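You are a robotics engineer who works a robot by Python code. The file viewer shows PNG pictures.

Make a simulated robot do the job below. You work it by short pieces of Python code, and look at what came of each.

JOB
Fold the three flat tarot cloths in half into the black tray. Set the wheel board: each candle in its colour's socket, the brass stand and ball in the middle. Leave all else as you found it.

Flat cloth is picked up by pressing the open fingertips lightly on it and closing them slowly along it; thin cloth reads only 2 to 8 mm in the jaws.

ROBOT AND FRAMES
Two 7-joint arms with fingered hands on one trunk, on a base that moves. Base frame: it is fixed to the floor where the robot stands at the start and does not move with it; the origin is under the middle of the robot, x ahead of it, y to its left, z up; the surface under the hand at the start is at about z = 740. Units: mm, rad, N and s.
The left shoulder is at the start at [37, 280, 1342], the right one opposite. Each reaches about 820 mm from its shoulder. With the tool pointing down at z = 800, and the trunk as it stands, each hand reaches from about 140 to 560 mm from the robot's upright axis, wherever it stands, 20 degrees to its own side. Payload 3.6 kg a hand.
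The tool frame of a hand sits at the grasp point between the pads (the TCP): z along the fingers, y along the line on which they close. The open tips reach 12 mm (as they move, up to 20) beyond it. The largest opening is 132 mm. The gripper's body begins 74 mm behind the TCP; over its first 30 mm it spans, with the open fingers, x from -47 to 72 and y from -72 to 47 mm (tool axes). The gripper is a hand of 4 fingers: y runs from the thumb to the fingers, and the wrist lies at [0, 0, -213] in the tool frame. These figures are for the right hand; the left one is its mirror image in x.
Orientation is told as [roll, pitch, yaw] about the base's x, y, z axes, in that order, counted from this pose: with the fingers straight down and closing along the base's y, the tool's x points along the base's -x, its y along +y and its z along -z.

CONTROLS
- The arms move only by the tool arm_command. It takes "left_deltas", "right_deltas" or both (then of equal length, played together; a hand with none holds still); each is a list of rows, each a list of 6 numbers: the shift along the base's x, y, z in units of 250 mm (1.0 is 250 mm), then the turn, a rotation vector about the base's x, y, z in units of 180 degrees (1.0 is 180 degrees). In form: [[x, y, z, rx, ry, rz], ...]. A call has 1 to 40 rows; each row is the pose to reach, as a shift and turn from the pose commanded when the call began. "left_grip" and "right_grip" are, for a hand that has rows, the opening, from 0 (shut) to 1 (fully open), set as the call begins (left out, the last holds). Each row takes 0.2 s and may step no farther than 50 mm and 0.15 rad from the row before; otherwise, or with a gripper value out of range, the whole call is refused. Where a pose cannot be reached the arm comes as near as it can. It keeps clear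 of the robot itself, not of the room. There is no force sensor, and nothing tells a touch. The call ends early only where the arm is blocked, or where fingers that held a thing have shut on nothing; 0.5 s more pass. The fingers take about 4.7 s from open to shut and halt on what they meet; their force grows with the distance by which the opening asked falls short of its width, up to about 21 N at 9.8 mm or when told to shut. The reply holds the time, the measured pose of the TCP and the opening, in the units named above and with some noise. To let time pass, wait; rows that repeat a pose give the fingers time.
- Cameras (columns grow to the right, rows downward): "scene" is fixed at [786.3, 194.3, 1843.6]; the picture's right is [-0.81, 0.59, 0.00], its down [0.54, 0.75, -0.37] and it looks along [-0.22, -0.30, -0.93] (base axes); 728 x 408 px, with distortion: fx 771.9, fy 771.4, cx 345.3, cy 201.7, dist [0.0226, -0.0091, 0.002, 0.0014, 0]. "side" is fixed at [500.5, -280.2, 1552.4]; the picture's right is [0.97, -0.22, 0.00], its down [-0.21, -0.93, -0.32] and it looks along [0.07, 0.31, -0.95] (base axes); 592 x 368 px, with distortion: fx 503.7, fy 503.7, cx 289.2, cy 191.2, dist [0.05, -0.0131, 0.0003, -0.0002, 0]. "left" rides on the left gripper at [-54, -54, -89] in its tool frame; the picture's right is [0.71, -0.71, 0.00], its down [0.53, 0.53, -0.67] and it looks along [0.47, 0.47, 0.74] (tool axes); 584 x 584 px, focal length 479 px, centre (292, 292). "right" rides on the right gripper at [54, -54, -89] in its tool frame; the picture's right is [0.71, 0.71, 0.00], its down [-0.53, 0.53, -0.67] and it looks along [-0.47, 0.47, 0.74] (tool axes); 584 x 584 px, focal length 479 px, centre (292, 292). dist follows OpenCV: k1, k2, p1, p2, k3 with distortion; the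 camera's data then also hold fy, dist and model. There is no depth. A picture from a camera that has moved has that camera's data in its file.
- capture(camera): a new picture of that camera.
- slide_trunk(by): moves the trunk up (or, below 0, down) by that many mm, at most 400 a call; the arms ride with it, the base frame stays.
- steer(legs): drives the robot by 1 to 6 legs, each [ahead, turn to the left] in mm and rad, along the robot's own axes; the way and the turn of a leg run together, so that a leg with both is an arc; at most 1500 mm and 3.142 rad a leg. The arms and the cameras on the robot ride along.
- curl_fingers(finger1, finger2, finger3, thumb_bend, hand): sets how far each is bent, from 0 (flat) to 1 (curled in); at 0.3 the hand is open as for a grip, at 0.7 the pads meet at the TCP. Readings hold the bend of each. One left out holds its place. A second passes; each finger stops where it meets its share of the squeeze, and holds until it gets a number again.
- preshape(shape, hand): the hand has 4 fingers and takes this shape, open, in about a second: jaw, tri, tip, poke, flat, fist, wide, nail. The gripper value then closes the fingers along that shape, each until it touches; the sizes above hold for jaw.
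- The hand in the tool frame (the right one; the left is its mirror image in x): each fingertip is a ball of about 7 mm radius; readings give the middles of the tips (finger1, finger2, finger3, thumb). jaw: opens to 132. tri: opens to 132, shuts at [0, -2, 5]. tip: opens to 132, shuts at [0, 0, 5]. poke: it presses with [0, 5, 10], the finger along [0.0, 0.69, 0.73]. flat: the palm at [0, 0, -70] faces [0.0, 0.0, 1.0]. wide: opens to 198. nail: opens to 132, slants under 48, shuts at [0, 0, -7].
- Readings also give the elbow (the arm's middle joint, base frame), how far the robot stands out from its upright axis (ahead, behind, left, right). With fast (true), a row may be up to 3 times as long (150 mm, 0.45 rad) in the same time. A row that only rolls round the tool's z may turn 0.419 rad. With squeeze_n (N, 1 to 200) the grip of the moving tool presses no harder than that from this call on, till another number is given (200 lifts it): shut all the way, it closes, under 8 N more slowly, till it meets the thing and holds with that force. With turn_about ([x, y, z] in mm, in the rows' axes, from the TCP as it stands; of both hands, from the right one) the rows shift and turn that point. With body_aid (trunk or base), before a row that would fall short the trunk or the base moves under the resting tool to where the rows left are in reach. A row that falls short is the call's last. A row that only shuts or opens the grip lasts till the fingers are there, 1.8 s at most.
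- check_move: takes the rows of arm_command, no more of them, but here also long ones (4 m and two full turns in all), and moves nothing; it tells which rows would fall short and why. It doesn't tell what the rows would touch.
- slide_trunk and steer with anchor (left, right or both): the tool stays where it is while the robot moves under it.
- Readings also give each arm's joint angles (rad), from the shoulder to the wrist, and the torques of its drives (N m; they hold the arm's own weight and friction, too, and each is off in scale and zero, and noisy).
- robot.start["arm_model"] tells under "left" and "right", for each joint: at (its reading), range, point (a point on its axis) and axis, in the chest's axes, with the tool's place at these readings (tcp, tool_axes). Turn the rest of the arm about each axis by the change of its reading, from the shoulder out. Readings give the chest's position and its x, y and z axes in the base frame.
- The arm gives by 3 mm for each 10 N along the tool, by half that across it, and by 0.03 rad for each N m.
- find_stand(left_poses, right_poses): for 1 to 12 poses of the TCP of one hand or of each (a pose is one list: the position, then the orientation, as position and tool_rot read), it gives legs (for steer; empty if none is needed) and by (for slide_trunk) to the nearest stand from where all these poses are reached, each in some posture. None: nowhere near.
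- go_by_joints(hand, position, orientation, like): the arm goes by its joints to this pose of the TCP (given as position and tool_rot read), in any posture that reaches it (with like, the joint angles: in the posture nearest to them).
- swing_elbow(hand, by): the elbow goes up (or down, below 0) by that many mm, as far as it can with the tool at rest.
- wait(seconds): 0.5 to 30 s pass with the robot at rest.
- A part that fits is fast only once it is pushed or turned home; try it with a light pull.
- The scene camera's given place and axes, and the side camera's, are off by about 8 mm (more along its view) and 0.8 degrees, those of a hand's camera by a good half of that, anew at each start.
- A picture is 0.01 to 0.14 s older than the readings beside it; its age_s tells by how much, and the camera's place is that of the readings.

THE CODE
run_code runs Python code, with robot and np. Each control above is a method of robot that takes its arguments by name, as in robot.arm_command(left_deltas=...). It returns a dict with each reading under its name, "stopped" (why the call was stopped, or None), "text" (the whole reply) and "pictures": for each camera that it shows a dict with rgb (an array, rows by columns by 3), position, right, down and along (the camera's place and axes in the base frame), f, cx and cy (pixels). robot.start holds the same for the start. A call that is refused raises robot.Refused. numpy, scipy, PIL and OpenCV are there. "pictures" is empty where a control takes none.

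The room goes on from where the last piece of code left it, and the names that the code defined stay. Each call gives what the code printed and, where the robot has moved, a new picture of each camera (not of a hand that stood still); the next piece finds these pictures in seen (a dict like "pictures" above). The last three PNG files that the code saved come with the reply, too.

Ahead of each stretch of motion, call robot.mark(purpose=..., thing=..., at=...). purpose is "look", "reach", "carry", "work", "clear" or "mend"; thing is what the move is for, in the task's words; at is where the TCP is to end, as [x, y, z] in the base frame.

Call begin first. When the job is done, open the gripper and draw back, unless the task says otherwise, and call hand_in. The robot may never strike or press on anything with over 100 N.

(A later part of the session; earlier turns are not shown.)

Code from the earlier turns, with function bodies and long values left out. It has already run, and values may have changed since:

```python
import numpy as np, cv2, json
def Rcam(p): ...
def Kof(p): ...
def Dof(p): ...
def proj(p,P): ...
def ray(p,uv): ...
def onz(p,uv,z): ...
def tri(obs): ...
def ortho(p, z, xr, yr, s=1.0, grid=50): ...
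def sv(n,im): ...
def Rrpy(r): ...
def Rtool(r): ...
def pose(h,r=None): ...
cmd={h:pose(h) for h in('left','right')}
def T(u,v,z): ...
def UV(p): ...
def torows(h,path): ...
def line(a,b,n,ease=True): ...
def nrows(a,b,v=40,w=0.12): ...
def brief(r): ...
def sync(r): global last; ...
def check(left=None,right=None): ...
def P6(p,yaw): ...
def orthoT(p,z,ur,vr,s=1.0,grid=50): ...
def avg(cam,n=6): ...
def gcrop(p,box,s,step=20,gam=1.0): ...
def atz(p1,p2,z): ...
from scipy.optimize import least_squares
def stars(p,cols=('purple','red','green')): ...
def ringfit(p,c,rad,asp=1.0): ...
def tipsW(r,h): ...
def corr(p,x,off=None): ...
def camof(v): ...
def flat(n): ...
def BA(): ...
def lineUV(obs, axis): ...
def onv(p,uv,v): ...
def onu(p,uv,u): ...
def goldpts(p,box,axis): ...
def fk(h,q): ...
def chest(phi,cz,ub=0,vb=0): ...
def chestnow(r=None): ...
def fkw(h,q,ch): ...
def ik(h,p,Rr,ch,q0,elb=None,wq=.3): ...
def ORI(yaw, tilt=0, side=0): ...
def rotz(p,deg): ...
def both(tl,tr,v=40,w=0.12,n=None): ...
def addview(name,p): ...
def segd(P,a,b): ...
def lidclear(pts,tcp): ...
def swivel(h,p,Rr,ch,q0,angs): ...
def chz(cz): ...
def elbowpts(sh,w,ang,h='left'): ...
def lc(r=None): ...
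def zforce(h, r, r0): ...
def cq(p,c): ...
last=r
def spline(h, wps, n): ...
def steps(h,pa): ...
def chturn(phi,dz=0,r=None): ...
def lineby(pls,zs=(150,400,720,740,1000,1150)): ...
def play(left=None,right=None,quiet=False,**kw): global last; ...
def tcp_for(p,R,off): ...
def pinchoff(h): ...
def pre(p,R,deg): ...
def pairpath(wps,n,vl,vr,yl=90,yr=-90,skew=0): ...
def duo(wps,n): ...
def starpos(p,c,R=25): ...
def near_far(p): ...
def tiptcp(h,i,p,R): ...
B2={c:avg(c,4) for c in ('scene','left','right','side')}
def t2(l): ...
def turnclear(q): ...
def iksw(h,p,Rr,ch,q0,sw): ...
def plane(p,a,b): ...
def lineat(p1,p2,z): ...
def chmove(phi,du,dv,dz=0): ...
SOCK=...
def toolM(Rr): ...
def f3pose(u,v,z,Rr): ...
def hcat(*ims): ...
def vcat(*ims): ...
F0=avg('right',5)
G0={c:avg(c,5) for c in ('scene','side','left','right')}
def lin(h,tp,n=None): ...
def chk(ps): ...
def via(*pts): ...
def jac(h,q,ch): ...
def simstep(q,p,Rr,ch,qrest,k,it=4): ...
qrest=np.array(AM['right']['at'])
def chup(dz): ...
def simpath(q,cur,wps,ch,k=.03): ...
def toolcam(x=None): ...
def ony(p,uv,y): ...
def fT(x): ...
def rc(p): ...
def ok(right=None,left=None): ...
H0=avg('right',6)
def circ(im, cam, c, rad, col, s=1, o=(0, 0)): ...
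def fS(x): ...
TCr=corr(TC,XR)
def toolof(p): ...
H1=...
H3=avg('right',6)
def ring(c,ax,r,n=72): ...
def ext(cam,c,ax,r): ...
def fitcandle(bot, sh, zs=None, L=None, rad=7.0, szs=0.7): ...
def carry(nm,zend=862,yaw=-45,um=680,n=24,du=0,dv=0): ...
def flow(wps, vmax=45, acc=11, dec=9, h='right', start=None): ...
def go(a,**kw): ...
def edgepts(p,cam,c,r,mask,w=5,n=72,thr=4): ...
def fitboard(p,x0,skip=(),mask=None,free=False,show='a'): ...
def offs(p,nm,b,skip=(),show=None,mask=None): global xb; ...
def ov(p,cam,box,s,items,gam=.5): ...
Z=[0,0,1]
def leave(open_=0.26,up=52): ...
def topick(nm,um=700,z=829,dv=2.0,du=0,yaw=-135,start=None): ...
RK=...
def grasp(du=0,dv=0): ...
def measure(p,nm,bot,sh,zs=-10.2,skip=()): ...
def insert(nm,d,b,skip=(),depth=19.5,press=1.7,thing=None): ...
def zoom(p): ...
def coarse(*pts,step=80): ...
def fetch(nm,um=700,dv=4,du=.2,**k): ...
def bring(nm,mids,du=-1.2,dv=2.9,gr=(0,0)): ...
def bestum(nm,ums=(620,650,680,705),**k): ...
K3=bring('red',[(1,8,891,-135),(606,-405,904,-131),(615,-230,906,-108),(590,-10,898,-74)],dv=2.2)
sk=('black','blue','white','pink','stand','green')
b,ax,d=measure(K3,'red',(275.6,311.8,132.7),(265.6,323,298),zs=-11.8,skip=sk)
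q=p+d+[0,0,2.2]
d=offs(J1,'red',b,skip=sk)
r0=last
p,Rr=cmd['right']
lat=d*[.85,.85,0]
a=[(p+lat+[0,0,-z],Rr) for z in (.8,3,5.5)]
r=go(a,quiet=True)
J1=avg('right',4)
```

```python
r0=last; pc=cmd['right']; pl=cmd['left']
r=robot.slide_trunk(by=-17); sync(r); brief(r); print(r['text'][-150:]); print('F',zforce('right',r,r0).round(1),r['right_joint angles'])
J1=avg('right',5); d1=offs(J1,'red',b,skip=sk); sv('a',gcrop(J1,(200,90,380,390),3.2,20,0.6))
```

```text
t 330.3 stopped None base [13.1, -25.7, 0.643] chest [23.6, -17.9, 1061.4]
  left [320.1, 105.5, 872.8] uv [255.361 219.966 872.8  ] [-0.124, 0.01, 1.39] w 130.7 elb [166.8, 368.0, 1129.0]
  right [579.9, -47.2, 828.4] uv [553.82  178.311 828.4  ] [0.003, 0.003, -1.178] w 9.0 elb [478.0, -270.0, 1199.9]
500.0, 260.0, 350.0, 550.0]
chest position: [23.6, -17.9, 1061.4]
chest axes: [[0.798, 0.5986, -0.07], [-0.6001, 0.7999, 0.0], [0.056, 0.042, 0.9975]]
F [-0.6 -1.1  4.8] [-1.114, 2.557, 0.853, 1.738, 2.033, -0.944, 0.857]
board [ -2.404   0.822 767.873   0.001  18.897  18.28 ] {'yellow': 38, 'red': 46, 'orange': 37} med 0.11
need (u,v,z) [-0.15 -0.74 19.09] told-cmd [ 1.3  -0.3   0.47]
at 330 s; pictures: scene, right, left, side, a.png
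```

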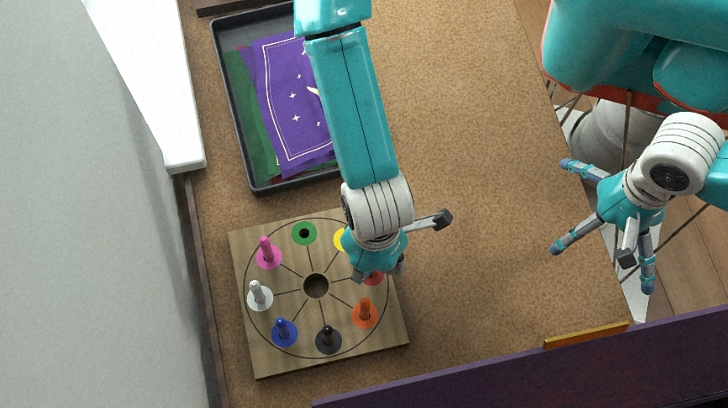

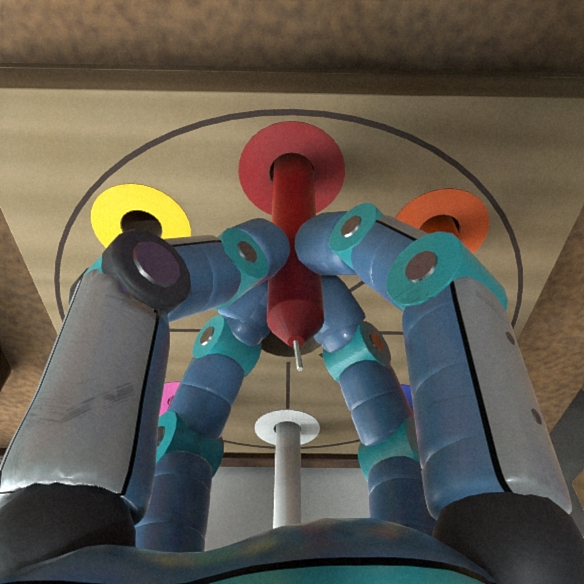

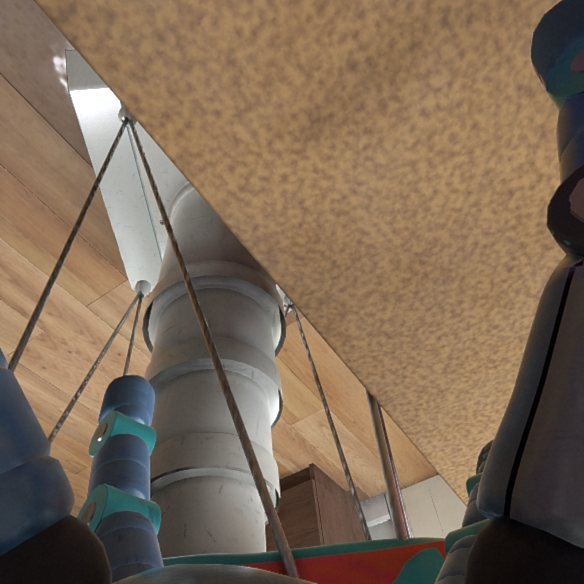

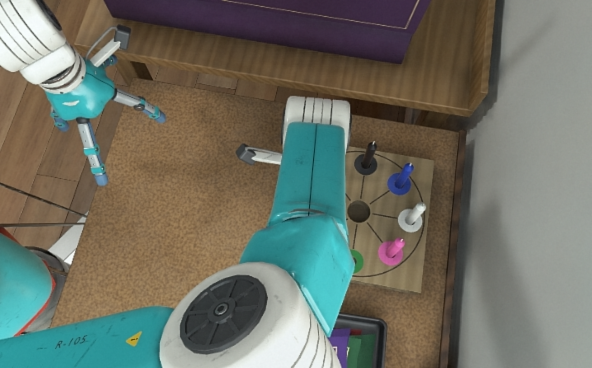

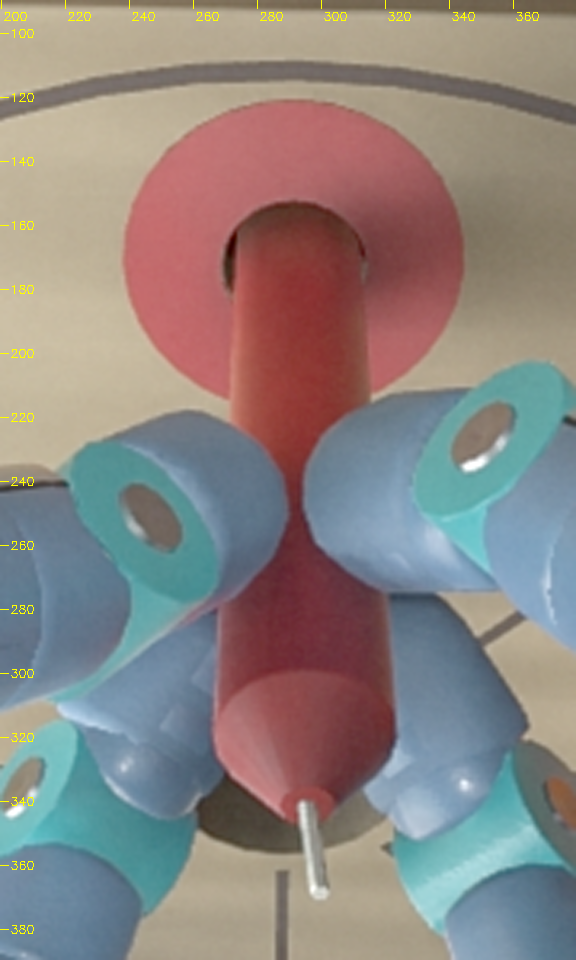

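```python
lc()
K1=fetch('yellow',um=bestum('yellow',(660,690,710)),dv=3.5,du=.3)
```

```text
lid clear 29 elbow uv [  13.  404. 1129.] swivel -12 q [1.81, 0.295, -1.4, 1.801, -1.55, 1.335, 1.051]
660 every row is in reach
t 336.5 stopped None base [13.1, -25.7, 0.643] chest [23.7, -18.2, 1060.6]
  left [319.9, 105.0, 873.3] uv [255.367 219.428 873.3  ] [-0.126, 0.011, 1.389] w 130.7 elb [166.8, 368.0, 1129.0]
  right [484.4, -660.3, 827.6] uv [ 700.213 -424.666  827.6  ] [-0.004, -0.003, -2.749] w 35.5 elb [219.0, -549.0, 1024.0]
[-0.953, 1.056, 1.103, 1.307, 1.384, -1.656, 0.88]
at 336 s; pictures: scene, right, side, a.png
```

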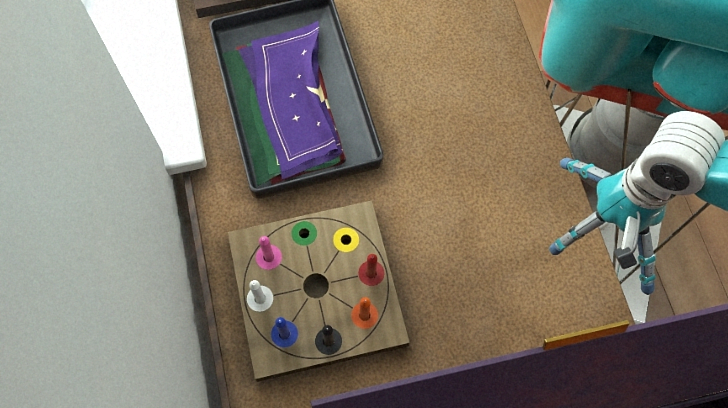

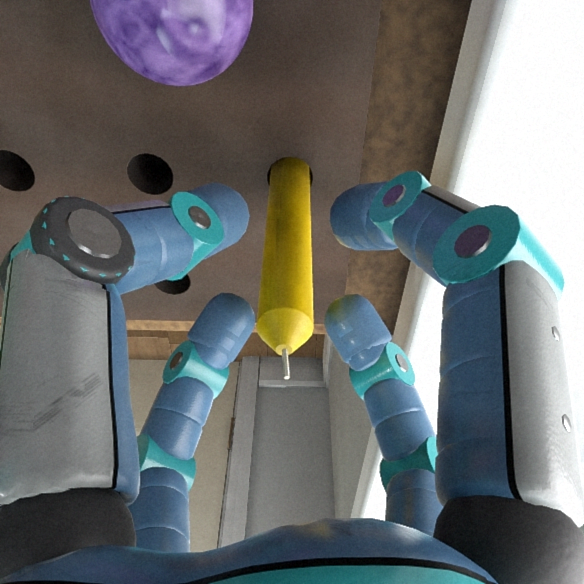

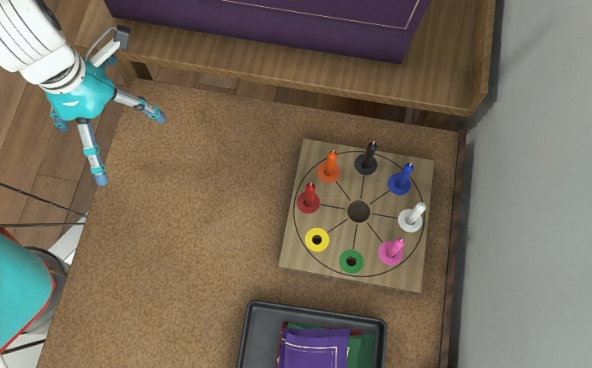

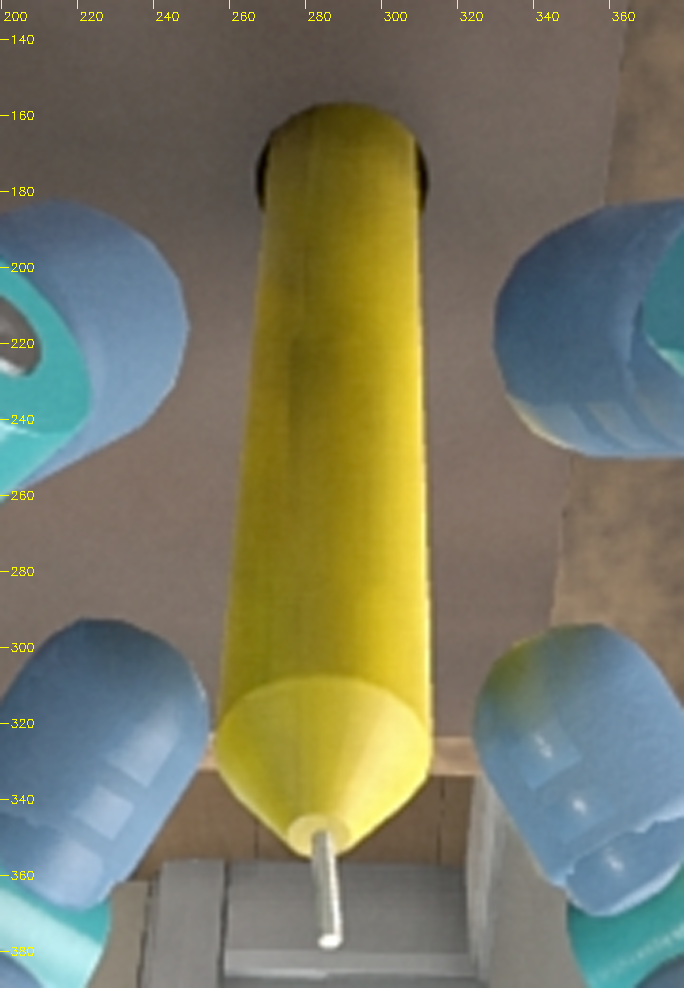

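```python
def simrows(q,rows,ch=None):
    ch=ch or chestnow(); em=[]; cur=rows[0]
    for nx in rows:
        for p,Rr in line(cur,nx,2,False):
            q,e,pts=simstep(q,p,Rr,ch,qrest,.02,3)
        em.append(e); cur=nx
    return q,np.array(em)
def carrypath(nm,mids,du=-1.2,dv=2.6):
    u0,v0,z0=UV(cmd['right'][0]); u1,v1=SOCK[nm]
    return flow([(u0,v0,z0+30,-135)]+[(m[0]+u0,m[1]+v0,*m[2:]) if i<1 else m for i,m in enumerate(mids)]+[(u1+(mids[-1][0]-u1)*.1,v1-28,880,-48),(u1+du,v1+dv,856.5,-45)])
mY=[(-1,8,891,-135),(690,-370,905,-128),(660,-210,906,-106),(615,-30,898,-74)]
a=carrypath('yellow',mY); dn=[(a[-1][0]-[0,0,z],a[-1][1]) for z in (10,20,30)]
q,em=simrows(np.array(last['right_joint angles']),a+dn); print(q.round(2),em.round(1))
```

```text
[ 0.63  1.32 -0.49  1.96  1.43 -1.68  0.93] [0. 0. 0. 0. 0. 0. 0. 0. 0. 0. 0. 0. 0. 0. 0. 0. 0. 0. 0. 0. 0. 0. 0.]
at 336 s; pictures: none, as the robot has not moved
```

```python
K3=bring('yellow',mY,dv=2.4,gr=(-0.7,-1.8))
```

```text
w 10.5 [[12.2, -0.2, 5.1], [-0.7, 9.9, 4.8], [-10.8, -0.3, 6.1], [-0.2, -11.9, 5.1]]
20 [[700.0, -426.0, 838.0], [700.0, -426.0, 857.0], [699.0, -421.0, 886.0], [693.0, -388.0, 903.0], [686.0, -345.0, 905.0], [678.0, -302.0, 906.0]]
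t 342.6 stopped None base [13.1, -25.7, 0.643] chest [24.1, -17.9, 1060.5]
  left [320.2, 105.2, 873.1] uv [255.568 219.727 873.1  ] [-0.124, 0.01, 1.39] w 130.7 elb [166.8, 368.0, 1129.0]
  right [582.2, -109.1, 855.1] uv [579.633 122.003 855.1  ] [-0.005, -0.002, -1.18] w 10.1 elb [460.0, -329.9, 1211.0]
[-0.965, 2.363, 0.747, 1.843, 2.011, -1.021, 0.777]
at 343 s; pictures: scene, right, side, a.png
```

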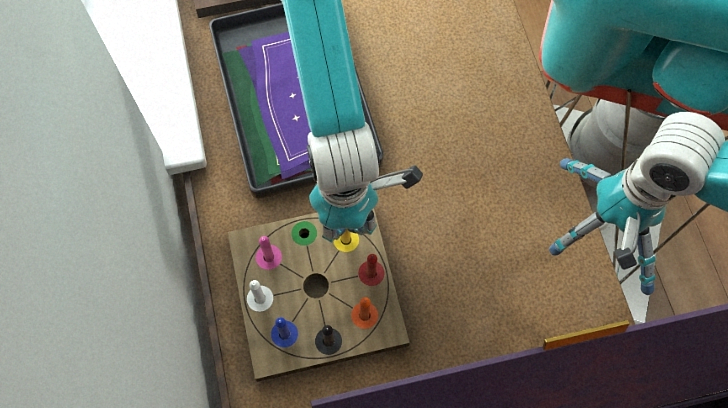

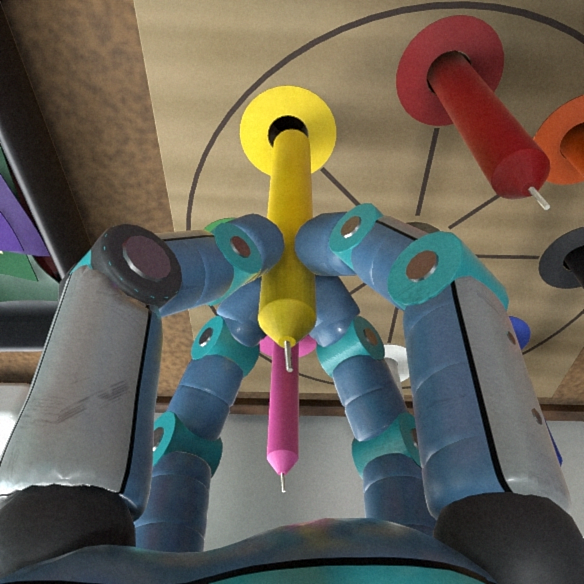

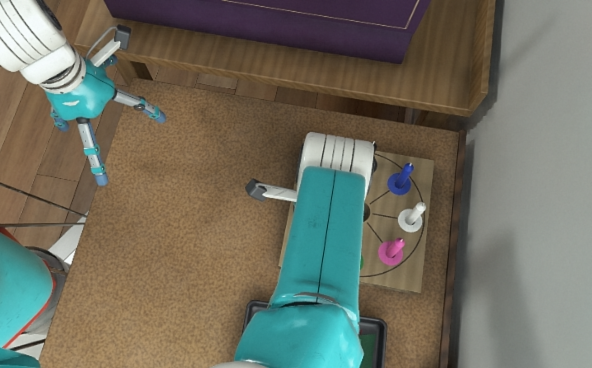

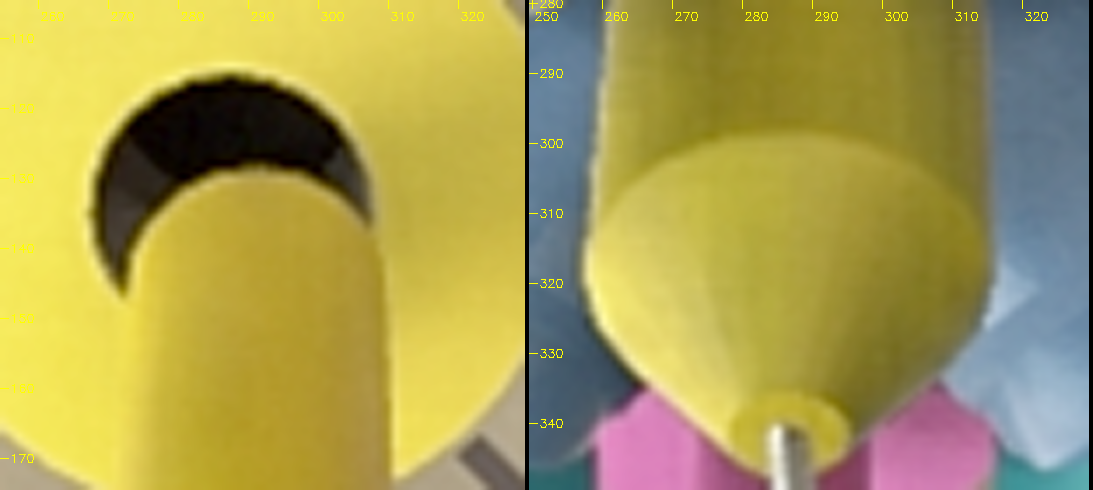

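```python
sk=('black','blue','white','pink','stand','green')
b,ax,d=measure(K3,'yellow',(272.6,309.2,128.5),(257.7,315.9,298),zs=-12.8,skip=sk)
assert np.hypot(*d[:2])<3.5 and ax[2]>.998
K4,d2=insert('yellow',d*[.9,.85,1],b,skip=sk)
```

```text
bottom [ 1.24 -0.95 79.03] shoulder [  0.22  -0.57 -12.95] L 92.0 tilt 0.7 res [ 0.2 -0.2 -0.   0.1 -0.1 -0.  -0.2 -0. ]
board [ -2.246   0.438 767.962   0.001  18.908  18.28 ] {'yellow': 55, 'red': 61, 'orange': 22} med 0.09
need (u,v,z) [-0.63 -1.48 -8.58] told-cmd [ 1.42 -0.4  -0.93]
board [ -2.24    0.452 767.927   0.001  18.911  18.28 ] {'yellow': 55, 'red': 61, 'orange': 22} med 0.09
lag 0.28 F [-0.   0.6  3.2] 10.5
board [ -2.104   0.907 767.566   0.005  18.955  18.28 ] {'yellow': 56, 'red': 61} med 0.06
need (u,v,z) [-0.14  0.11 19.11] told-cmd [ 1.75 -0.64  0.76]
at 344 s; pictures: scene, right, side, a.png
```

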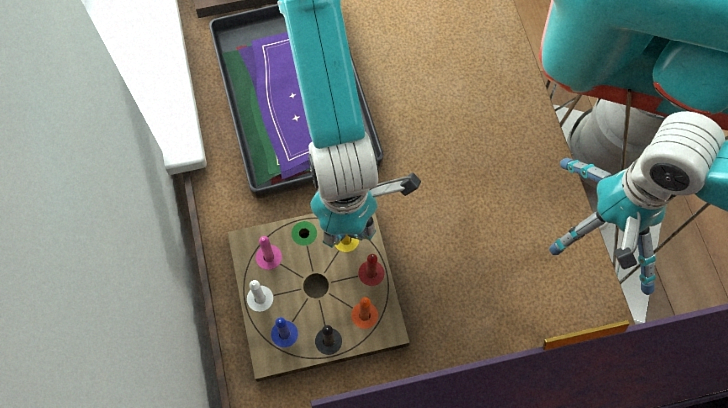

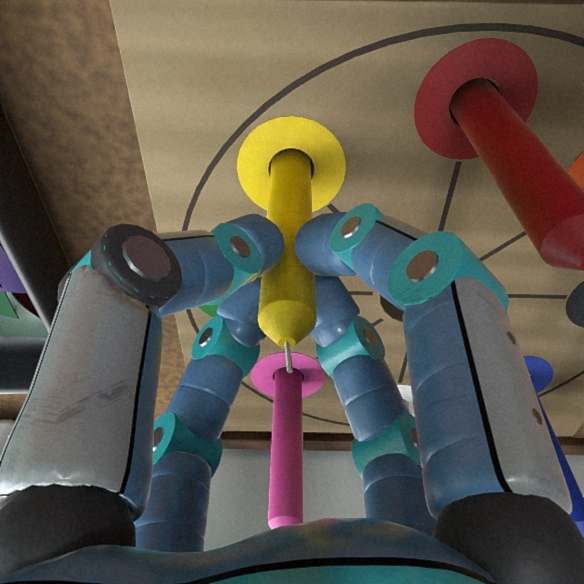

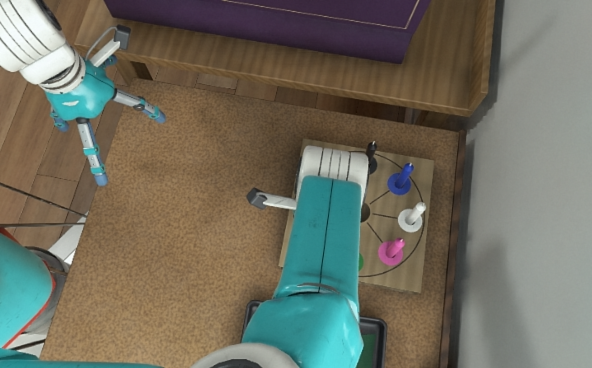

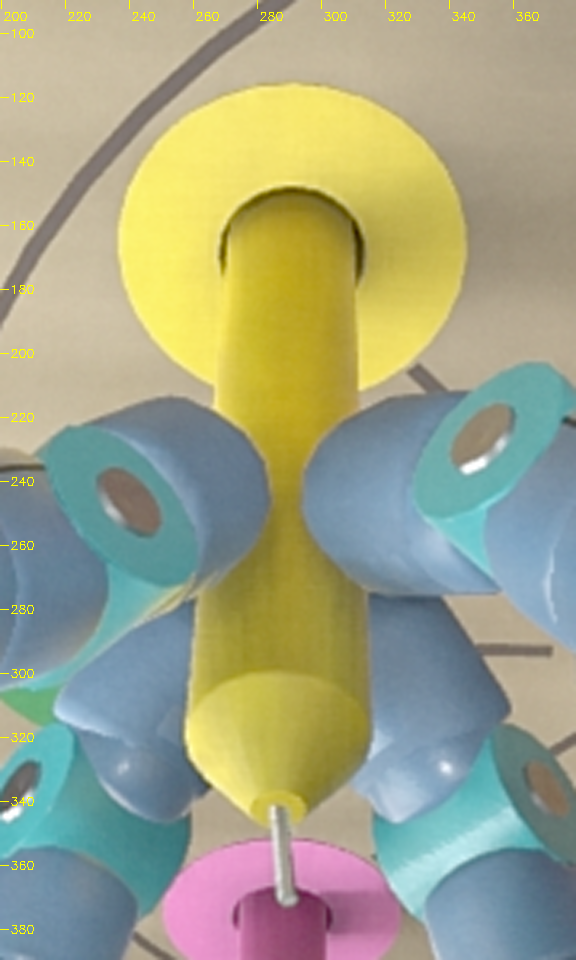

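```python
K1=fetch('green',um=bestum('green',(600,630,660,690)),dv=1.9,du=-.7,z=830.5)
```

```text
600 every row is in reach
t 350.3 stopped None base [13.1, -25.7, 0.643] chest [23.4, -18.3, 1061.8]
  left [320.0, 104.6, 873.4] uv [255.613 219.096 873.4  ] [-0.124, 0.011, 1.389] w 130.7 elb [166.8, 368.0, 1129.0]
  right [325.4, -649.2, 829.3] uv [ 549.068 -475.257  829.3  ] [-0.002, -0.004, -2.752] w 34.3 elb [72.0, -519.0, 995.0]
[-1.108, 0.586, 1.314, 1.744, 1.328, -1.768, 0.806]
at 350 s; pictures: scene, right, side, a.png
```

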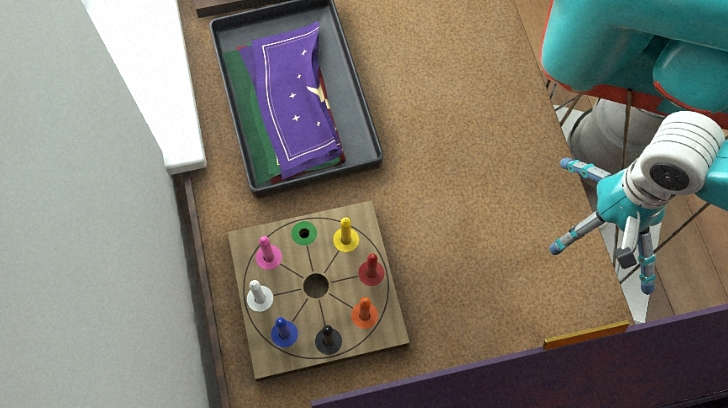

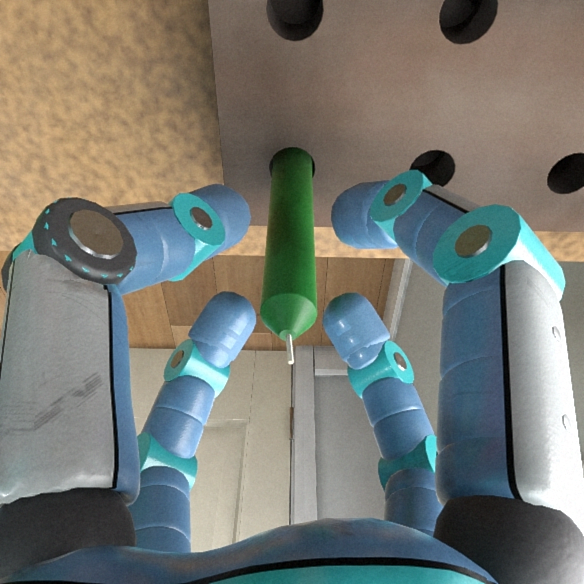

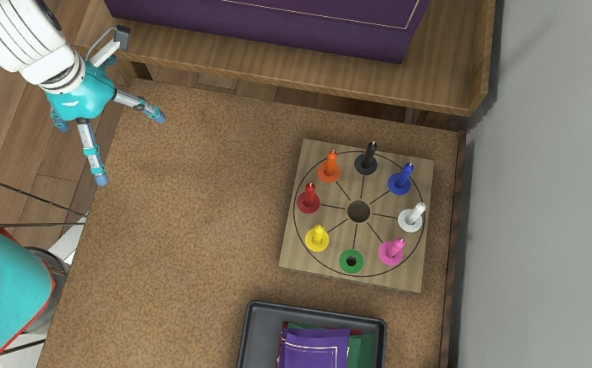

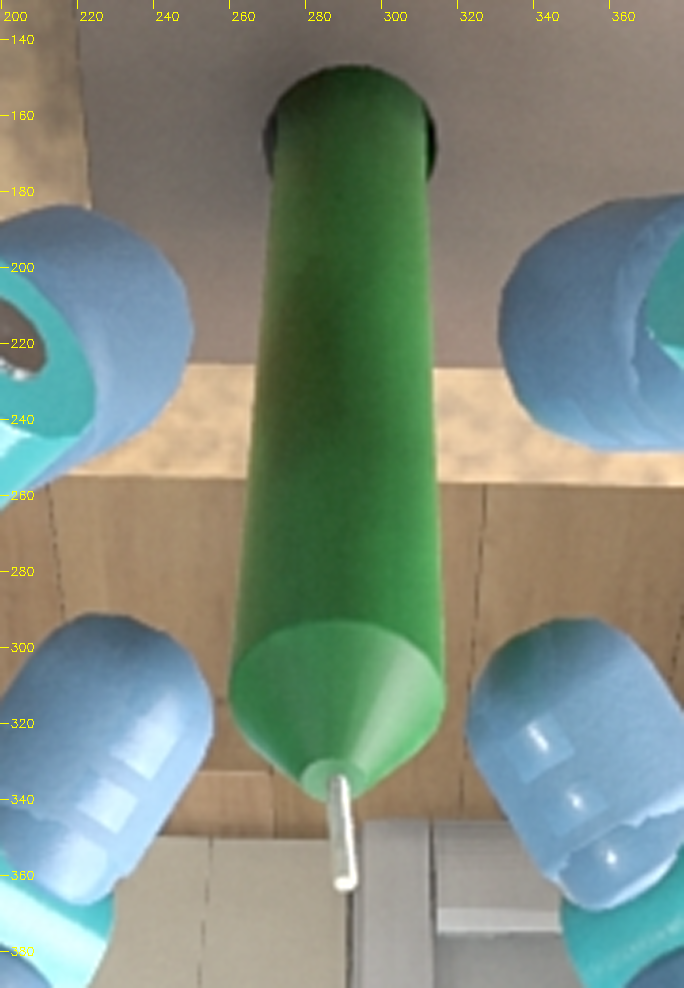

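```python
K3=bring('green',[(3,8,892,-135),(568,-410,905,-130),(615,-240,907,-108),(635,-50,898,-74)],du=-2.9,dv=1.2)
```

```text
w 11.7 [[12.0, -0.1, 5.3], [-0.7, 10.9, 5.3], [-10.5, 0.1, 5.6], [0.2, -11.2, 3.5]]
21 [[549.0, -474.0, 839.0], [549.0, -474.0, 858.0], [551.0, -469.0, 887.0], [561.0, -436.0, 902.0], [572.0, -395.0, 905.0], [585.0, -354.0, 906.0]]
t 356.7 stopped None base [13.1, -25.6, 0.643] chest [24.1, -17.8, 1059.5]
  left [320.3, 104.9, 873.2] uv [255.775 219.488 873.2  ] [-0.124, 0.012, 1.389] w 130.7 elb [167.0, 367.9, 1128.0]
  right [623.6, -154.0, 855.3] uv [635.065  96.364 855.3  ] [0.0, -0.002, -1.185] w 11.7 elb [455.1, -343.0, 1210.0]
[-0.908, 2.327, 0.599, 1.721, 2.093, -1.012, 0.56]
at 357 s; pictures: scene, right, side, a.png
```

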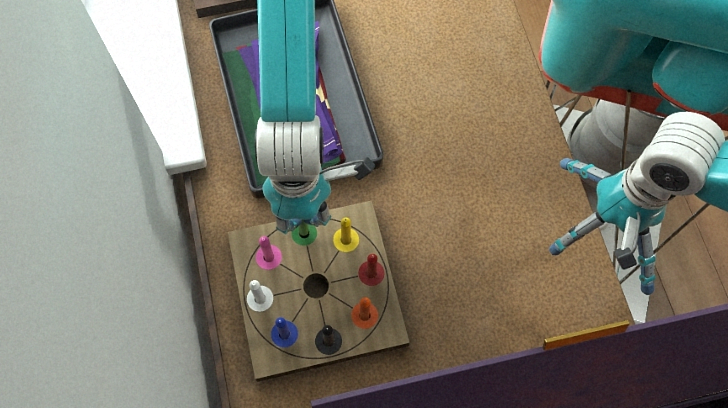

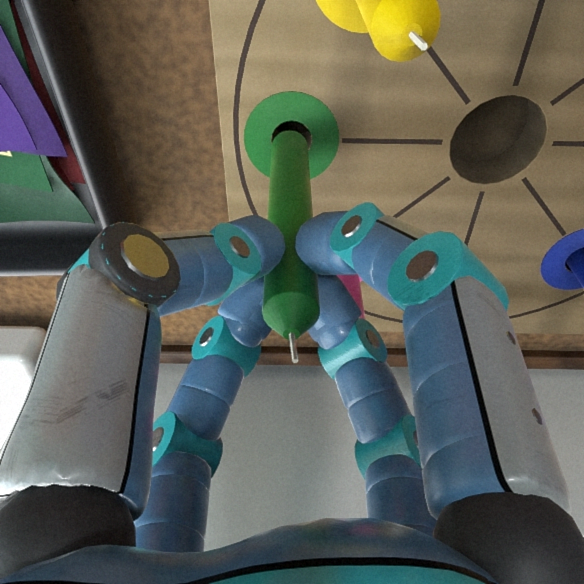

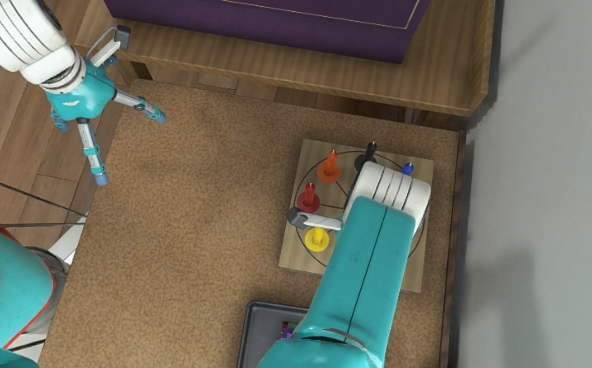

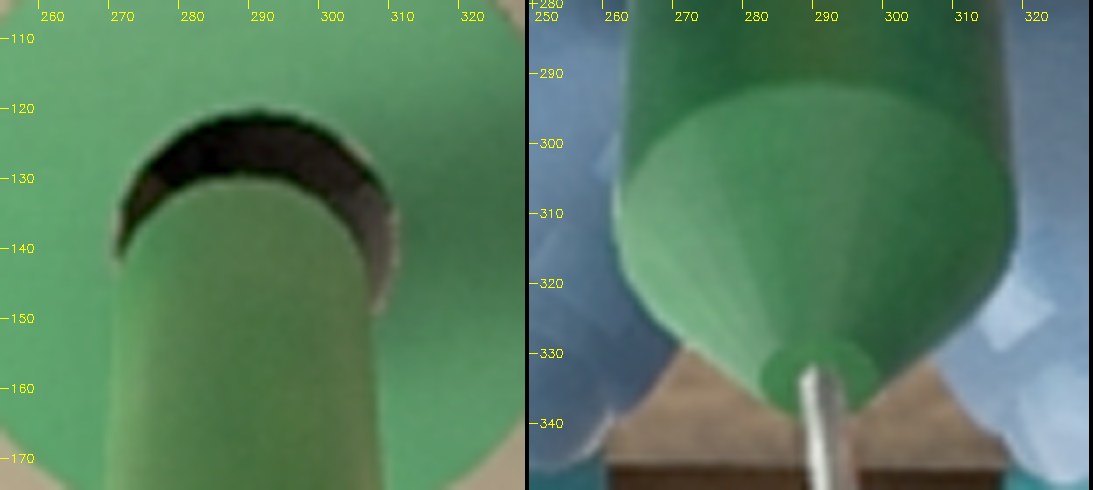

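```python
sk=('white','pink','yellow')
b,ax,d=measure(K3,'green',(271.3,307.3,129.3),(261.8,319.2,291.2),zs=-11.0,skip=sk)
assert np.hypot(*d[:2])<3.5 and ax[2]>.998
K4,d2=insert('green',d*[.9,.85,1],b,skip=sk)
```

```text
bottom [-0.05 -0.53 81.02] shoulder [  0.99  -0.12 -10.97] L 92.0 tilt 0.7 res [ 0.  -0.  -0.  -0.1  0.1  0.   0.  -0. ]
board [ -1.959   0.921 767.621   0.002  18.89   18.334] {'green': 55, 'blue': 34, 'stand': 72} med 0.07
need (u,v,z) [ 0.22  0.62 -7.02] told-cmd [ 1.17 -0.39 -0.83]
board [ -1.957   0.923 767.617   0.002  18.893  18.334] {'green': 55, 'blue': 34, 'stand': 72} med 0.07
lag 1.02 F [-0.3  1.1  3.4] 11.7
board [ -1.864   0.882 767.462   0.002  18.916  18.342] {'green': 53, 'blue': 21, 'stand': 72} med 0.07
need (u,v,z) [-0.93 -0.41 19.05] told-cmd [ 2.14 -0.07  1.16]
at 358 s; pictures: scene, right, side, a.png
```

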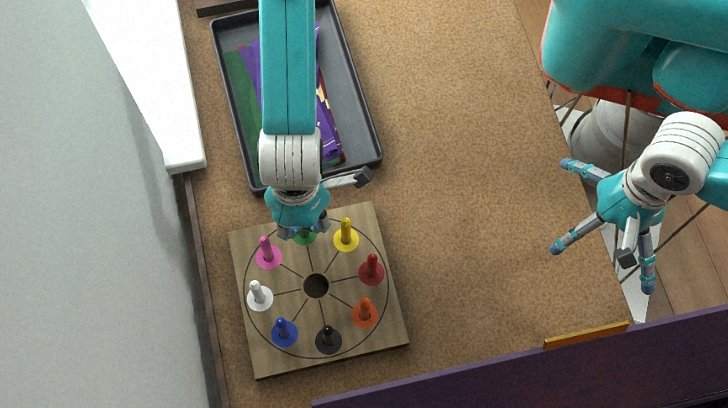

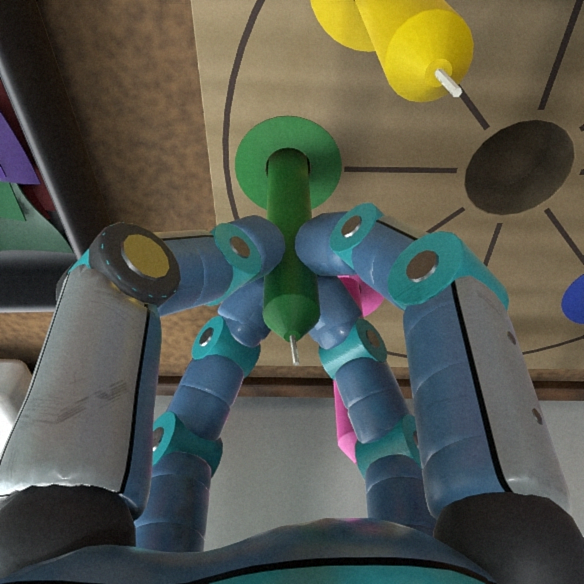

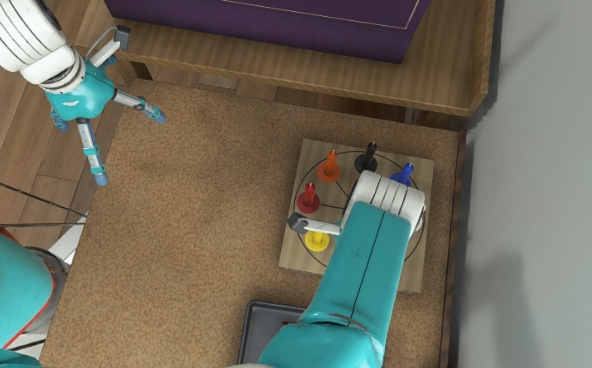

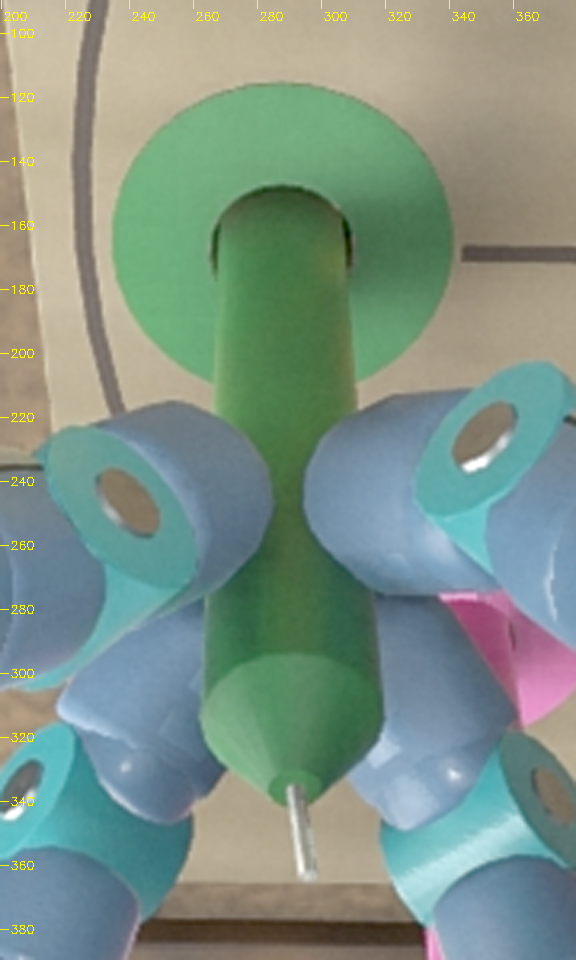

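```python
Vg,Vf,Vb,Vh,V1,V3=rc(G0['right']),rc(F0),rc(B2['right']),rc(H0),rc(H1),rc(H3)
print('stand',t2([(Vg,(139.5,307)),(Vf,(160,297)),(Vb,(165.5,329))]),'ball',t2([(Vg,(285.3,324.7)),(Vf,(311,312.7)),(Vb,(284.5,361))]))
# stand: top ring outlines seen in G0 and H1; ball outlines in G0 and H1
def fitst():
    P=[(Vg,[(169.5,312),(160,324),(145,329.5),(128,326),(140,287),(158,295)]),(V1,[(68,10),(62,40),(45,63),(15,72)])]
    def f(x): return np.concatenate([np.linalg.norm(onz(c,p,x[2])-T(*x[:3]),axis=1)-x[3] for c,p in P])
    s=least_squares(f,[581,-368,797,17.3]); print('stand',s.x,s.fun.round(1))
fitst()
def fitball():
    P=[(Vg,[(255,325),(315.5,325),(285,294),(285,355.5)]),(V1,[(296,0),(370,76),(320,55),(430,52),(454,0)])]
    def f(x):
        o=[]
        for c,p in P:
            d=T(*x[:3])-c['position']; L=np.linalg.norm(d); o+=list(np.sin(np.arccos(ray(c,p)@d/L))*L-x[3])
        return np.array(o)
    s=least_squares(f,[671,-370,784,17.5]); print('ball',s.x,s.fun.round(1))
fitball()
for z in (900,850,816,790):
    q,e,pts=ik('right',T(637.5,177.8,z),ORI(-67.5),chestnow(),np.array([-1,2.5,.8,1.5,2.0,-1,.9]),wq=.01); print(z,round(e,1),q.round(2))
```

```text
stand (array([ 581. , -366.4,  798. ]), array([2.2, 1.4, 0.8])) ball (array([ 670.8, -368.1,  784.9]), array([1.8, 1.2, 0.7]))
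stand [ 579.86  -367.794  795.06    17.62 ] [ 0.5 -0.9  0.4  0.1 -0.1 -0.2  0.5 -0.1 -0.1 -0. ]
ball [ 671.379 -370.171  780.369   19.993] [ 0.2 -0.6  0.2 -0.   0.1 -0.4 -0.3  0.8  0.1]
900 0.0 [-1.03  2.53  0.81  1.43  2.23 -1.16  0.9 ]
850 4.1 [-1.13  2.55  0.81  1.45  2.19 -1.04  0.92]
816 18.4 [-1.13  2.55  0.73  1.52  2.19 -0.91  0.93]
790 31.3 [-1.13  2.55  0.67  1.57  2.18 -0.82  0.95]
at 358 s; pictures: none, as the robot has not moved
```

```python
RK['stand']=(580.5,-367.5)
def tostand(start=None):
    u,v=RK['stand']; u-=.7; v+=1.2; u0,v0,z0=UV((start or cmd['right'])[0])
    return flow([(u0-8,v0-100,888,-58),(612,-150,875,-98),(590,v+60,850,-130),(u,v+6,832,-135),(u,v,815,-135),(u,v,790.5,-135)],start=start)
a1=leave(); assert ok(a1+tostand(a1[-1]))
r=go(a1,right_grip=0.26,quiet=True)
a=tostand(); print([UV(p).round().tolist() for p,_ in a[-7:]])
robot.mark(purpose="reach",thing="brass stand",at=list(map(float,a[-1][0])))
r=go(a,right_grip=0.44); print(r['right_joint angles'])
S0=avg('right',6); sv('a',gcrop(S0,(140,100,440,400),3.3,20,.8))
```

```text
[[598.0, -256.0, 860.0], [593.0, -289.0, 854.0], [587.0, -324.0, 846.0], [580.0, -356.0, 836.0], [580.0, -366.0, 814.0], [580.0, -366.0, 798.0], [580.0, -366.0, 790.0]]
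t 364.4 stopped None base [13.1, -25.7, 0.643] chest [23.3, -18.3, 1061.8]
  left [319.9, 104.8, 873.3] uv [255.444 219.243 873.3  ] [-0.126, 0.01, 1.389] w 130.7 elb [167.0, 368.0, 1129.0]
  right [395.5, -561.1, 789.3] uv [ 580.118 -367.038  789.3  ] [0.0, -0.002, -2.747] w 57.7 elb [110.9, -525.2, 970.0]
[-0.993, 0.661, 1.115, 1.951, 1.267, -1.719, 1.147]
at 364 s; pictures: scene, right, side, a.png
```

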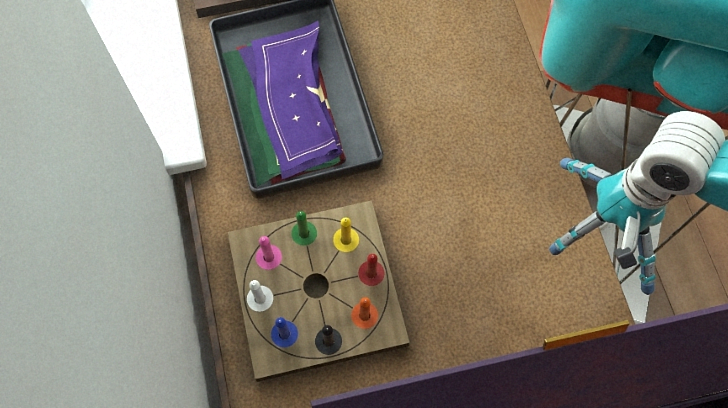

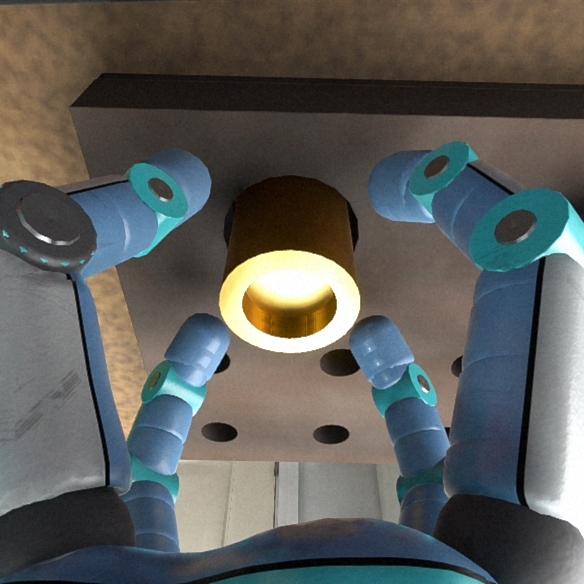

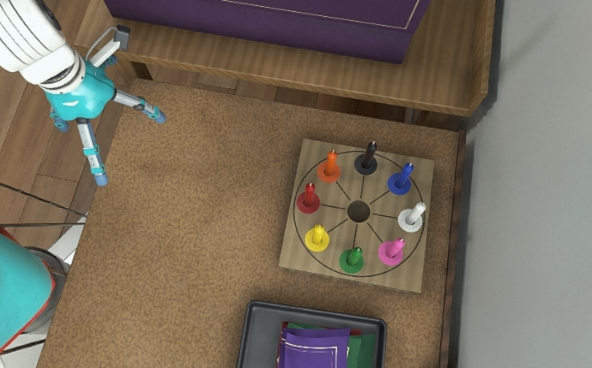

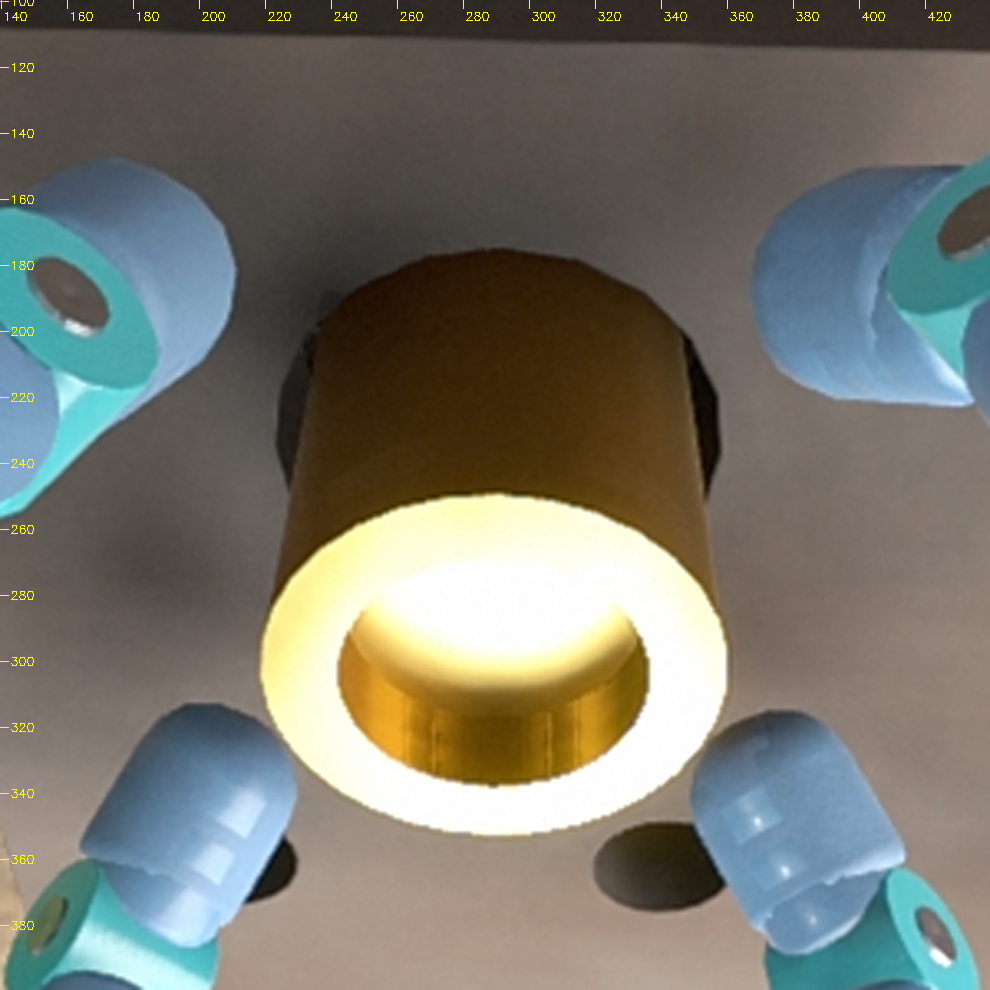

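```python
def ext4(cam,c,ax,r):
    uv=proj(cam,ring(c,ax,r,360)); return np.array([uv[:,0].min(),uv[:,0].max(),uv[:,1].min(),uv[:,1].max()])
tp,Mx=toolof(S0); print(UV(tp))
for z in (-4,-6,-8):
    s=least_squares(lambda x:ext4(TCr,[x[0],x[1],z],Z,x[2])-[219,360,249,352.5],[0,0,17.]); print('top',z,s.x,s.fun)
for z in (21,23):
    s=least_squares(lambda x:ext4(TCr,[x[0],x[1],z],Z,x[2])[:3]-[223.5,357.7,175],[0,0,19.]); print('hole',z,s.x,s.fun)
Vs=rc(S0)
for z in (765,767,769): print(z,[UV(np.ravel(onz(Vs,px,z))).round(1) for px in ((219.5,432),(331.5,434),(339,362))])
def fitst():
    P=[(Vs,[(219,301),(360,302),(290,249),(290,352.5)]),(Vg,[(169.5,312),(160,324),(145,329.5),(128,326),(140,287),(158,295)]),(V1,[(68,10),(62,40),(45,63),(15,72)])]
    def f(x): return np.concatenate([np.linalg.norm(onz(c,p,x[2])-T(*x[:3]),axis=1)-x[3] for c,p in P])
    s=least_squares(f,[581,-368,797,17.3]); print('stand',s.x,s.fun.round(1))
fitst()
r=play(right=[cmd['right']],right_grip=0.0,squeeze_n=12,quiet=True); print(r['right_gripper_width'],r['right_fingertips'])
S1=avg('right',5); sv('a',gcrop(S1,(140,100,440,400),3.3,20,.7))
```

```text
[ 580.845 -367.798  789.671]
top -4 [-2.233  2.698 18.124] [-0.11   0.11   0.137 -0.166]
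top -6 [-0.888  1.371 17.721] [-0.11   0.11   0.137 -0.166]
top -8 [ 0.456  0.043 17.318] [-0.11   0.11   0.137 -0.166]
hole 21 [ 0.952 -0.326 19.424] [-0.  0.  0.]
hole 23 [-0.044  0.66  19.763] [ 0. -0.  0.]
765 [array([ 549.8, -477.2,  765. ]), array([ 600.2, -477.9,  765. ]), array([ 600. , -427.8,  765. ])]
767 [array([ 550.3, -473.9,  767. ]), array([ 599.9, -474.6,  767. ]), array([ 599.7, -425.4,  767. ])]
769 [array([ 550.9, -470.7,  769. ]), array([ 599.6, -471.4,  769. ]), array([ 599.4, -423. ,  769. ])]
stand [ 580.64  -367.591  796.032   17.393] [-0.4  0.7 -1.1  1.8  0.2 -1.8 -0.5 -0.3  0.9  0.3  0.3 -0.2 -0.1  0.1]
28.5 [[21.0, -0.4, 4.6], [-0.5, 24.0, 5.3], [-21.7, -0.7, 4.6], [0.2, -19.2, 4.7]]
at 366 s; pictures: scene, right, side, a.png
```

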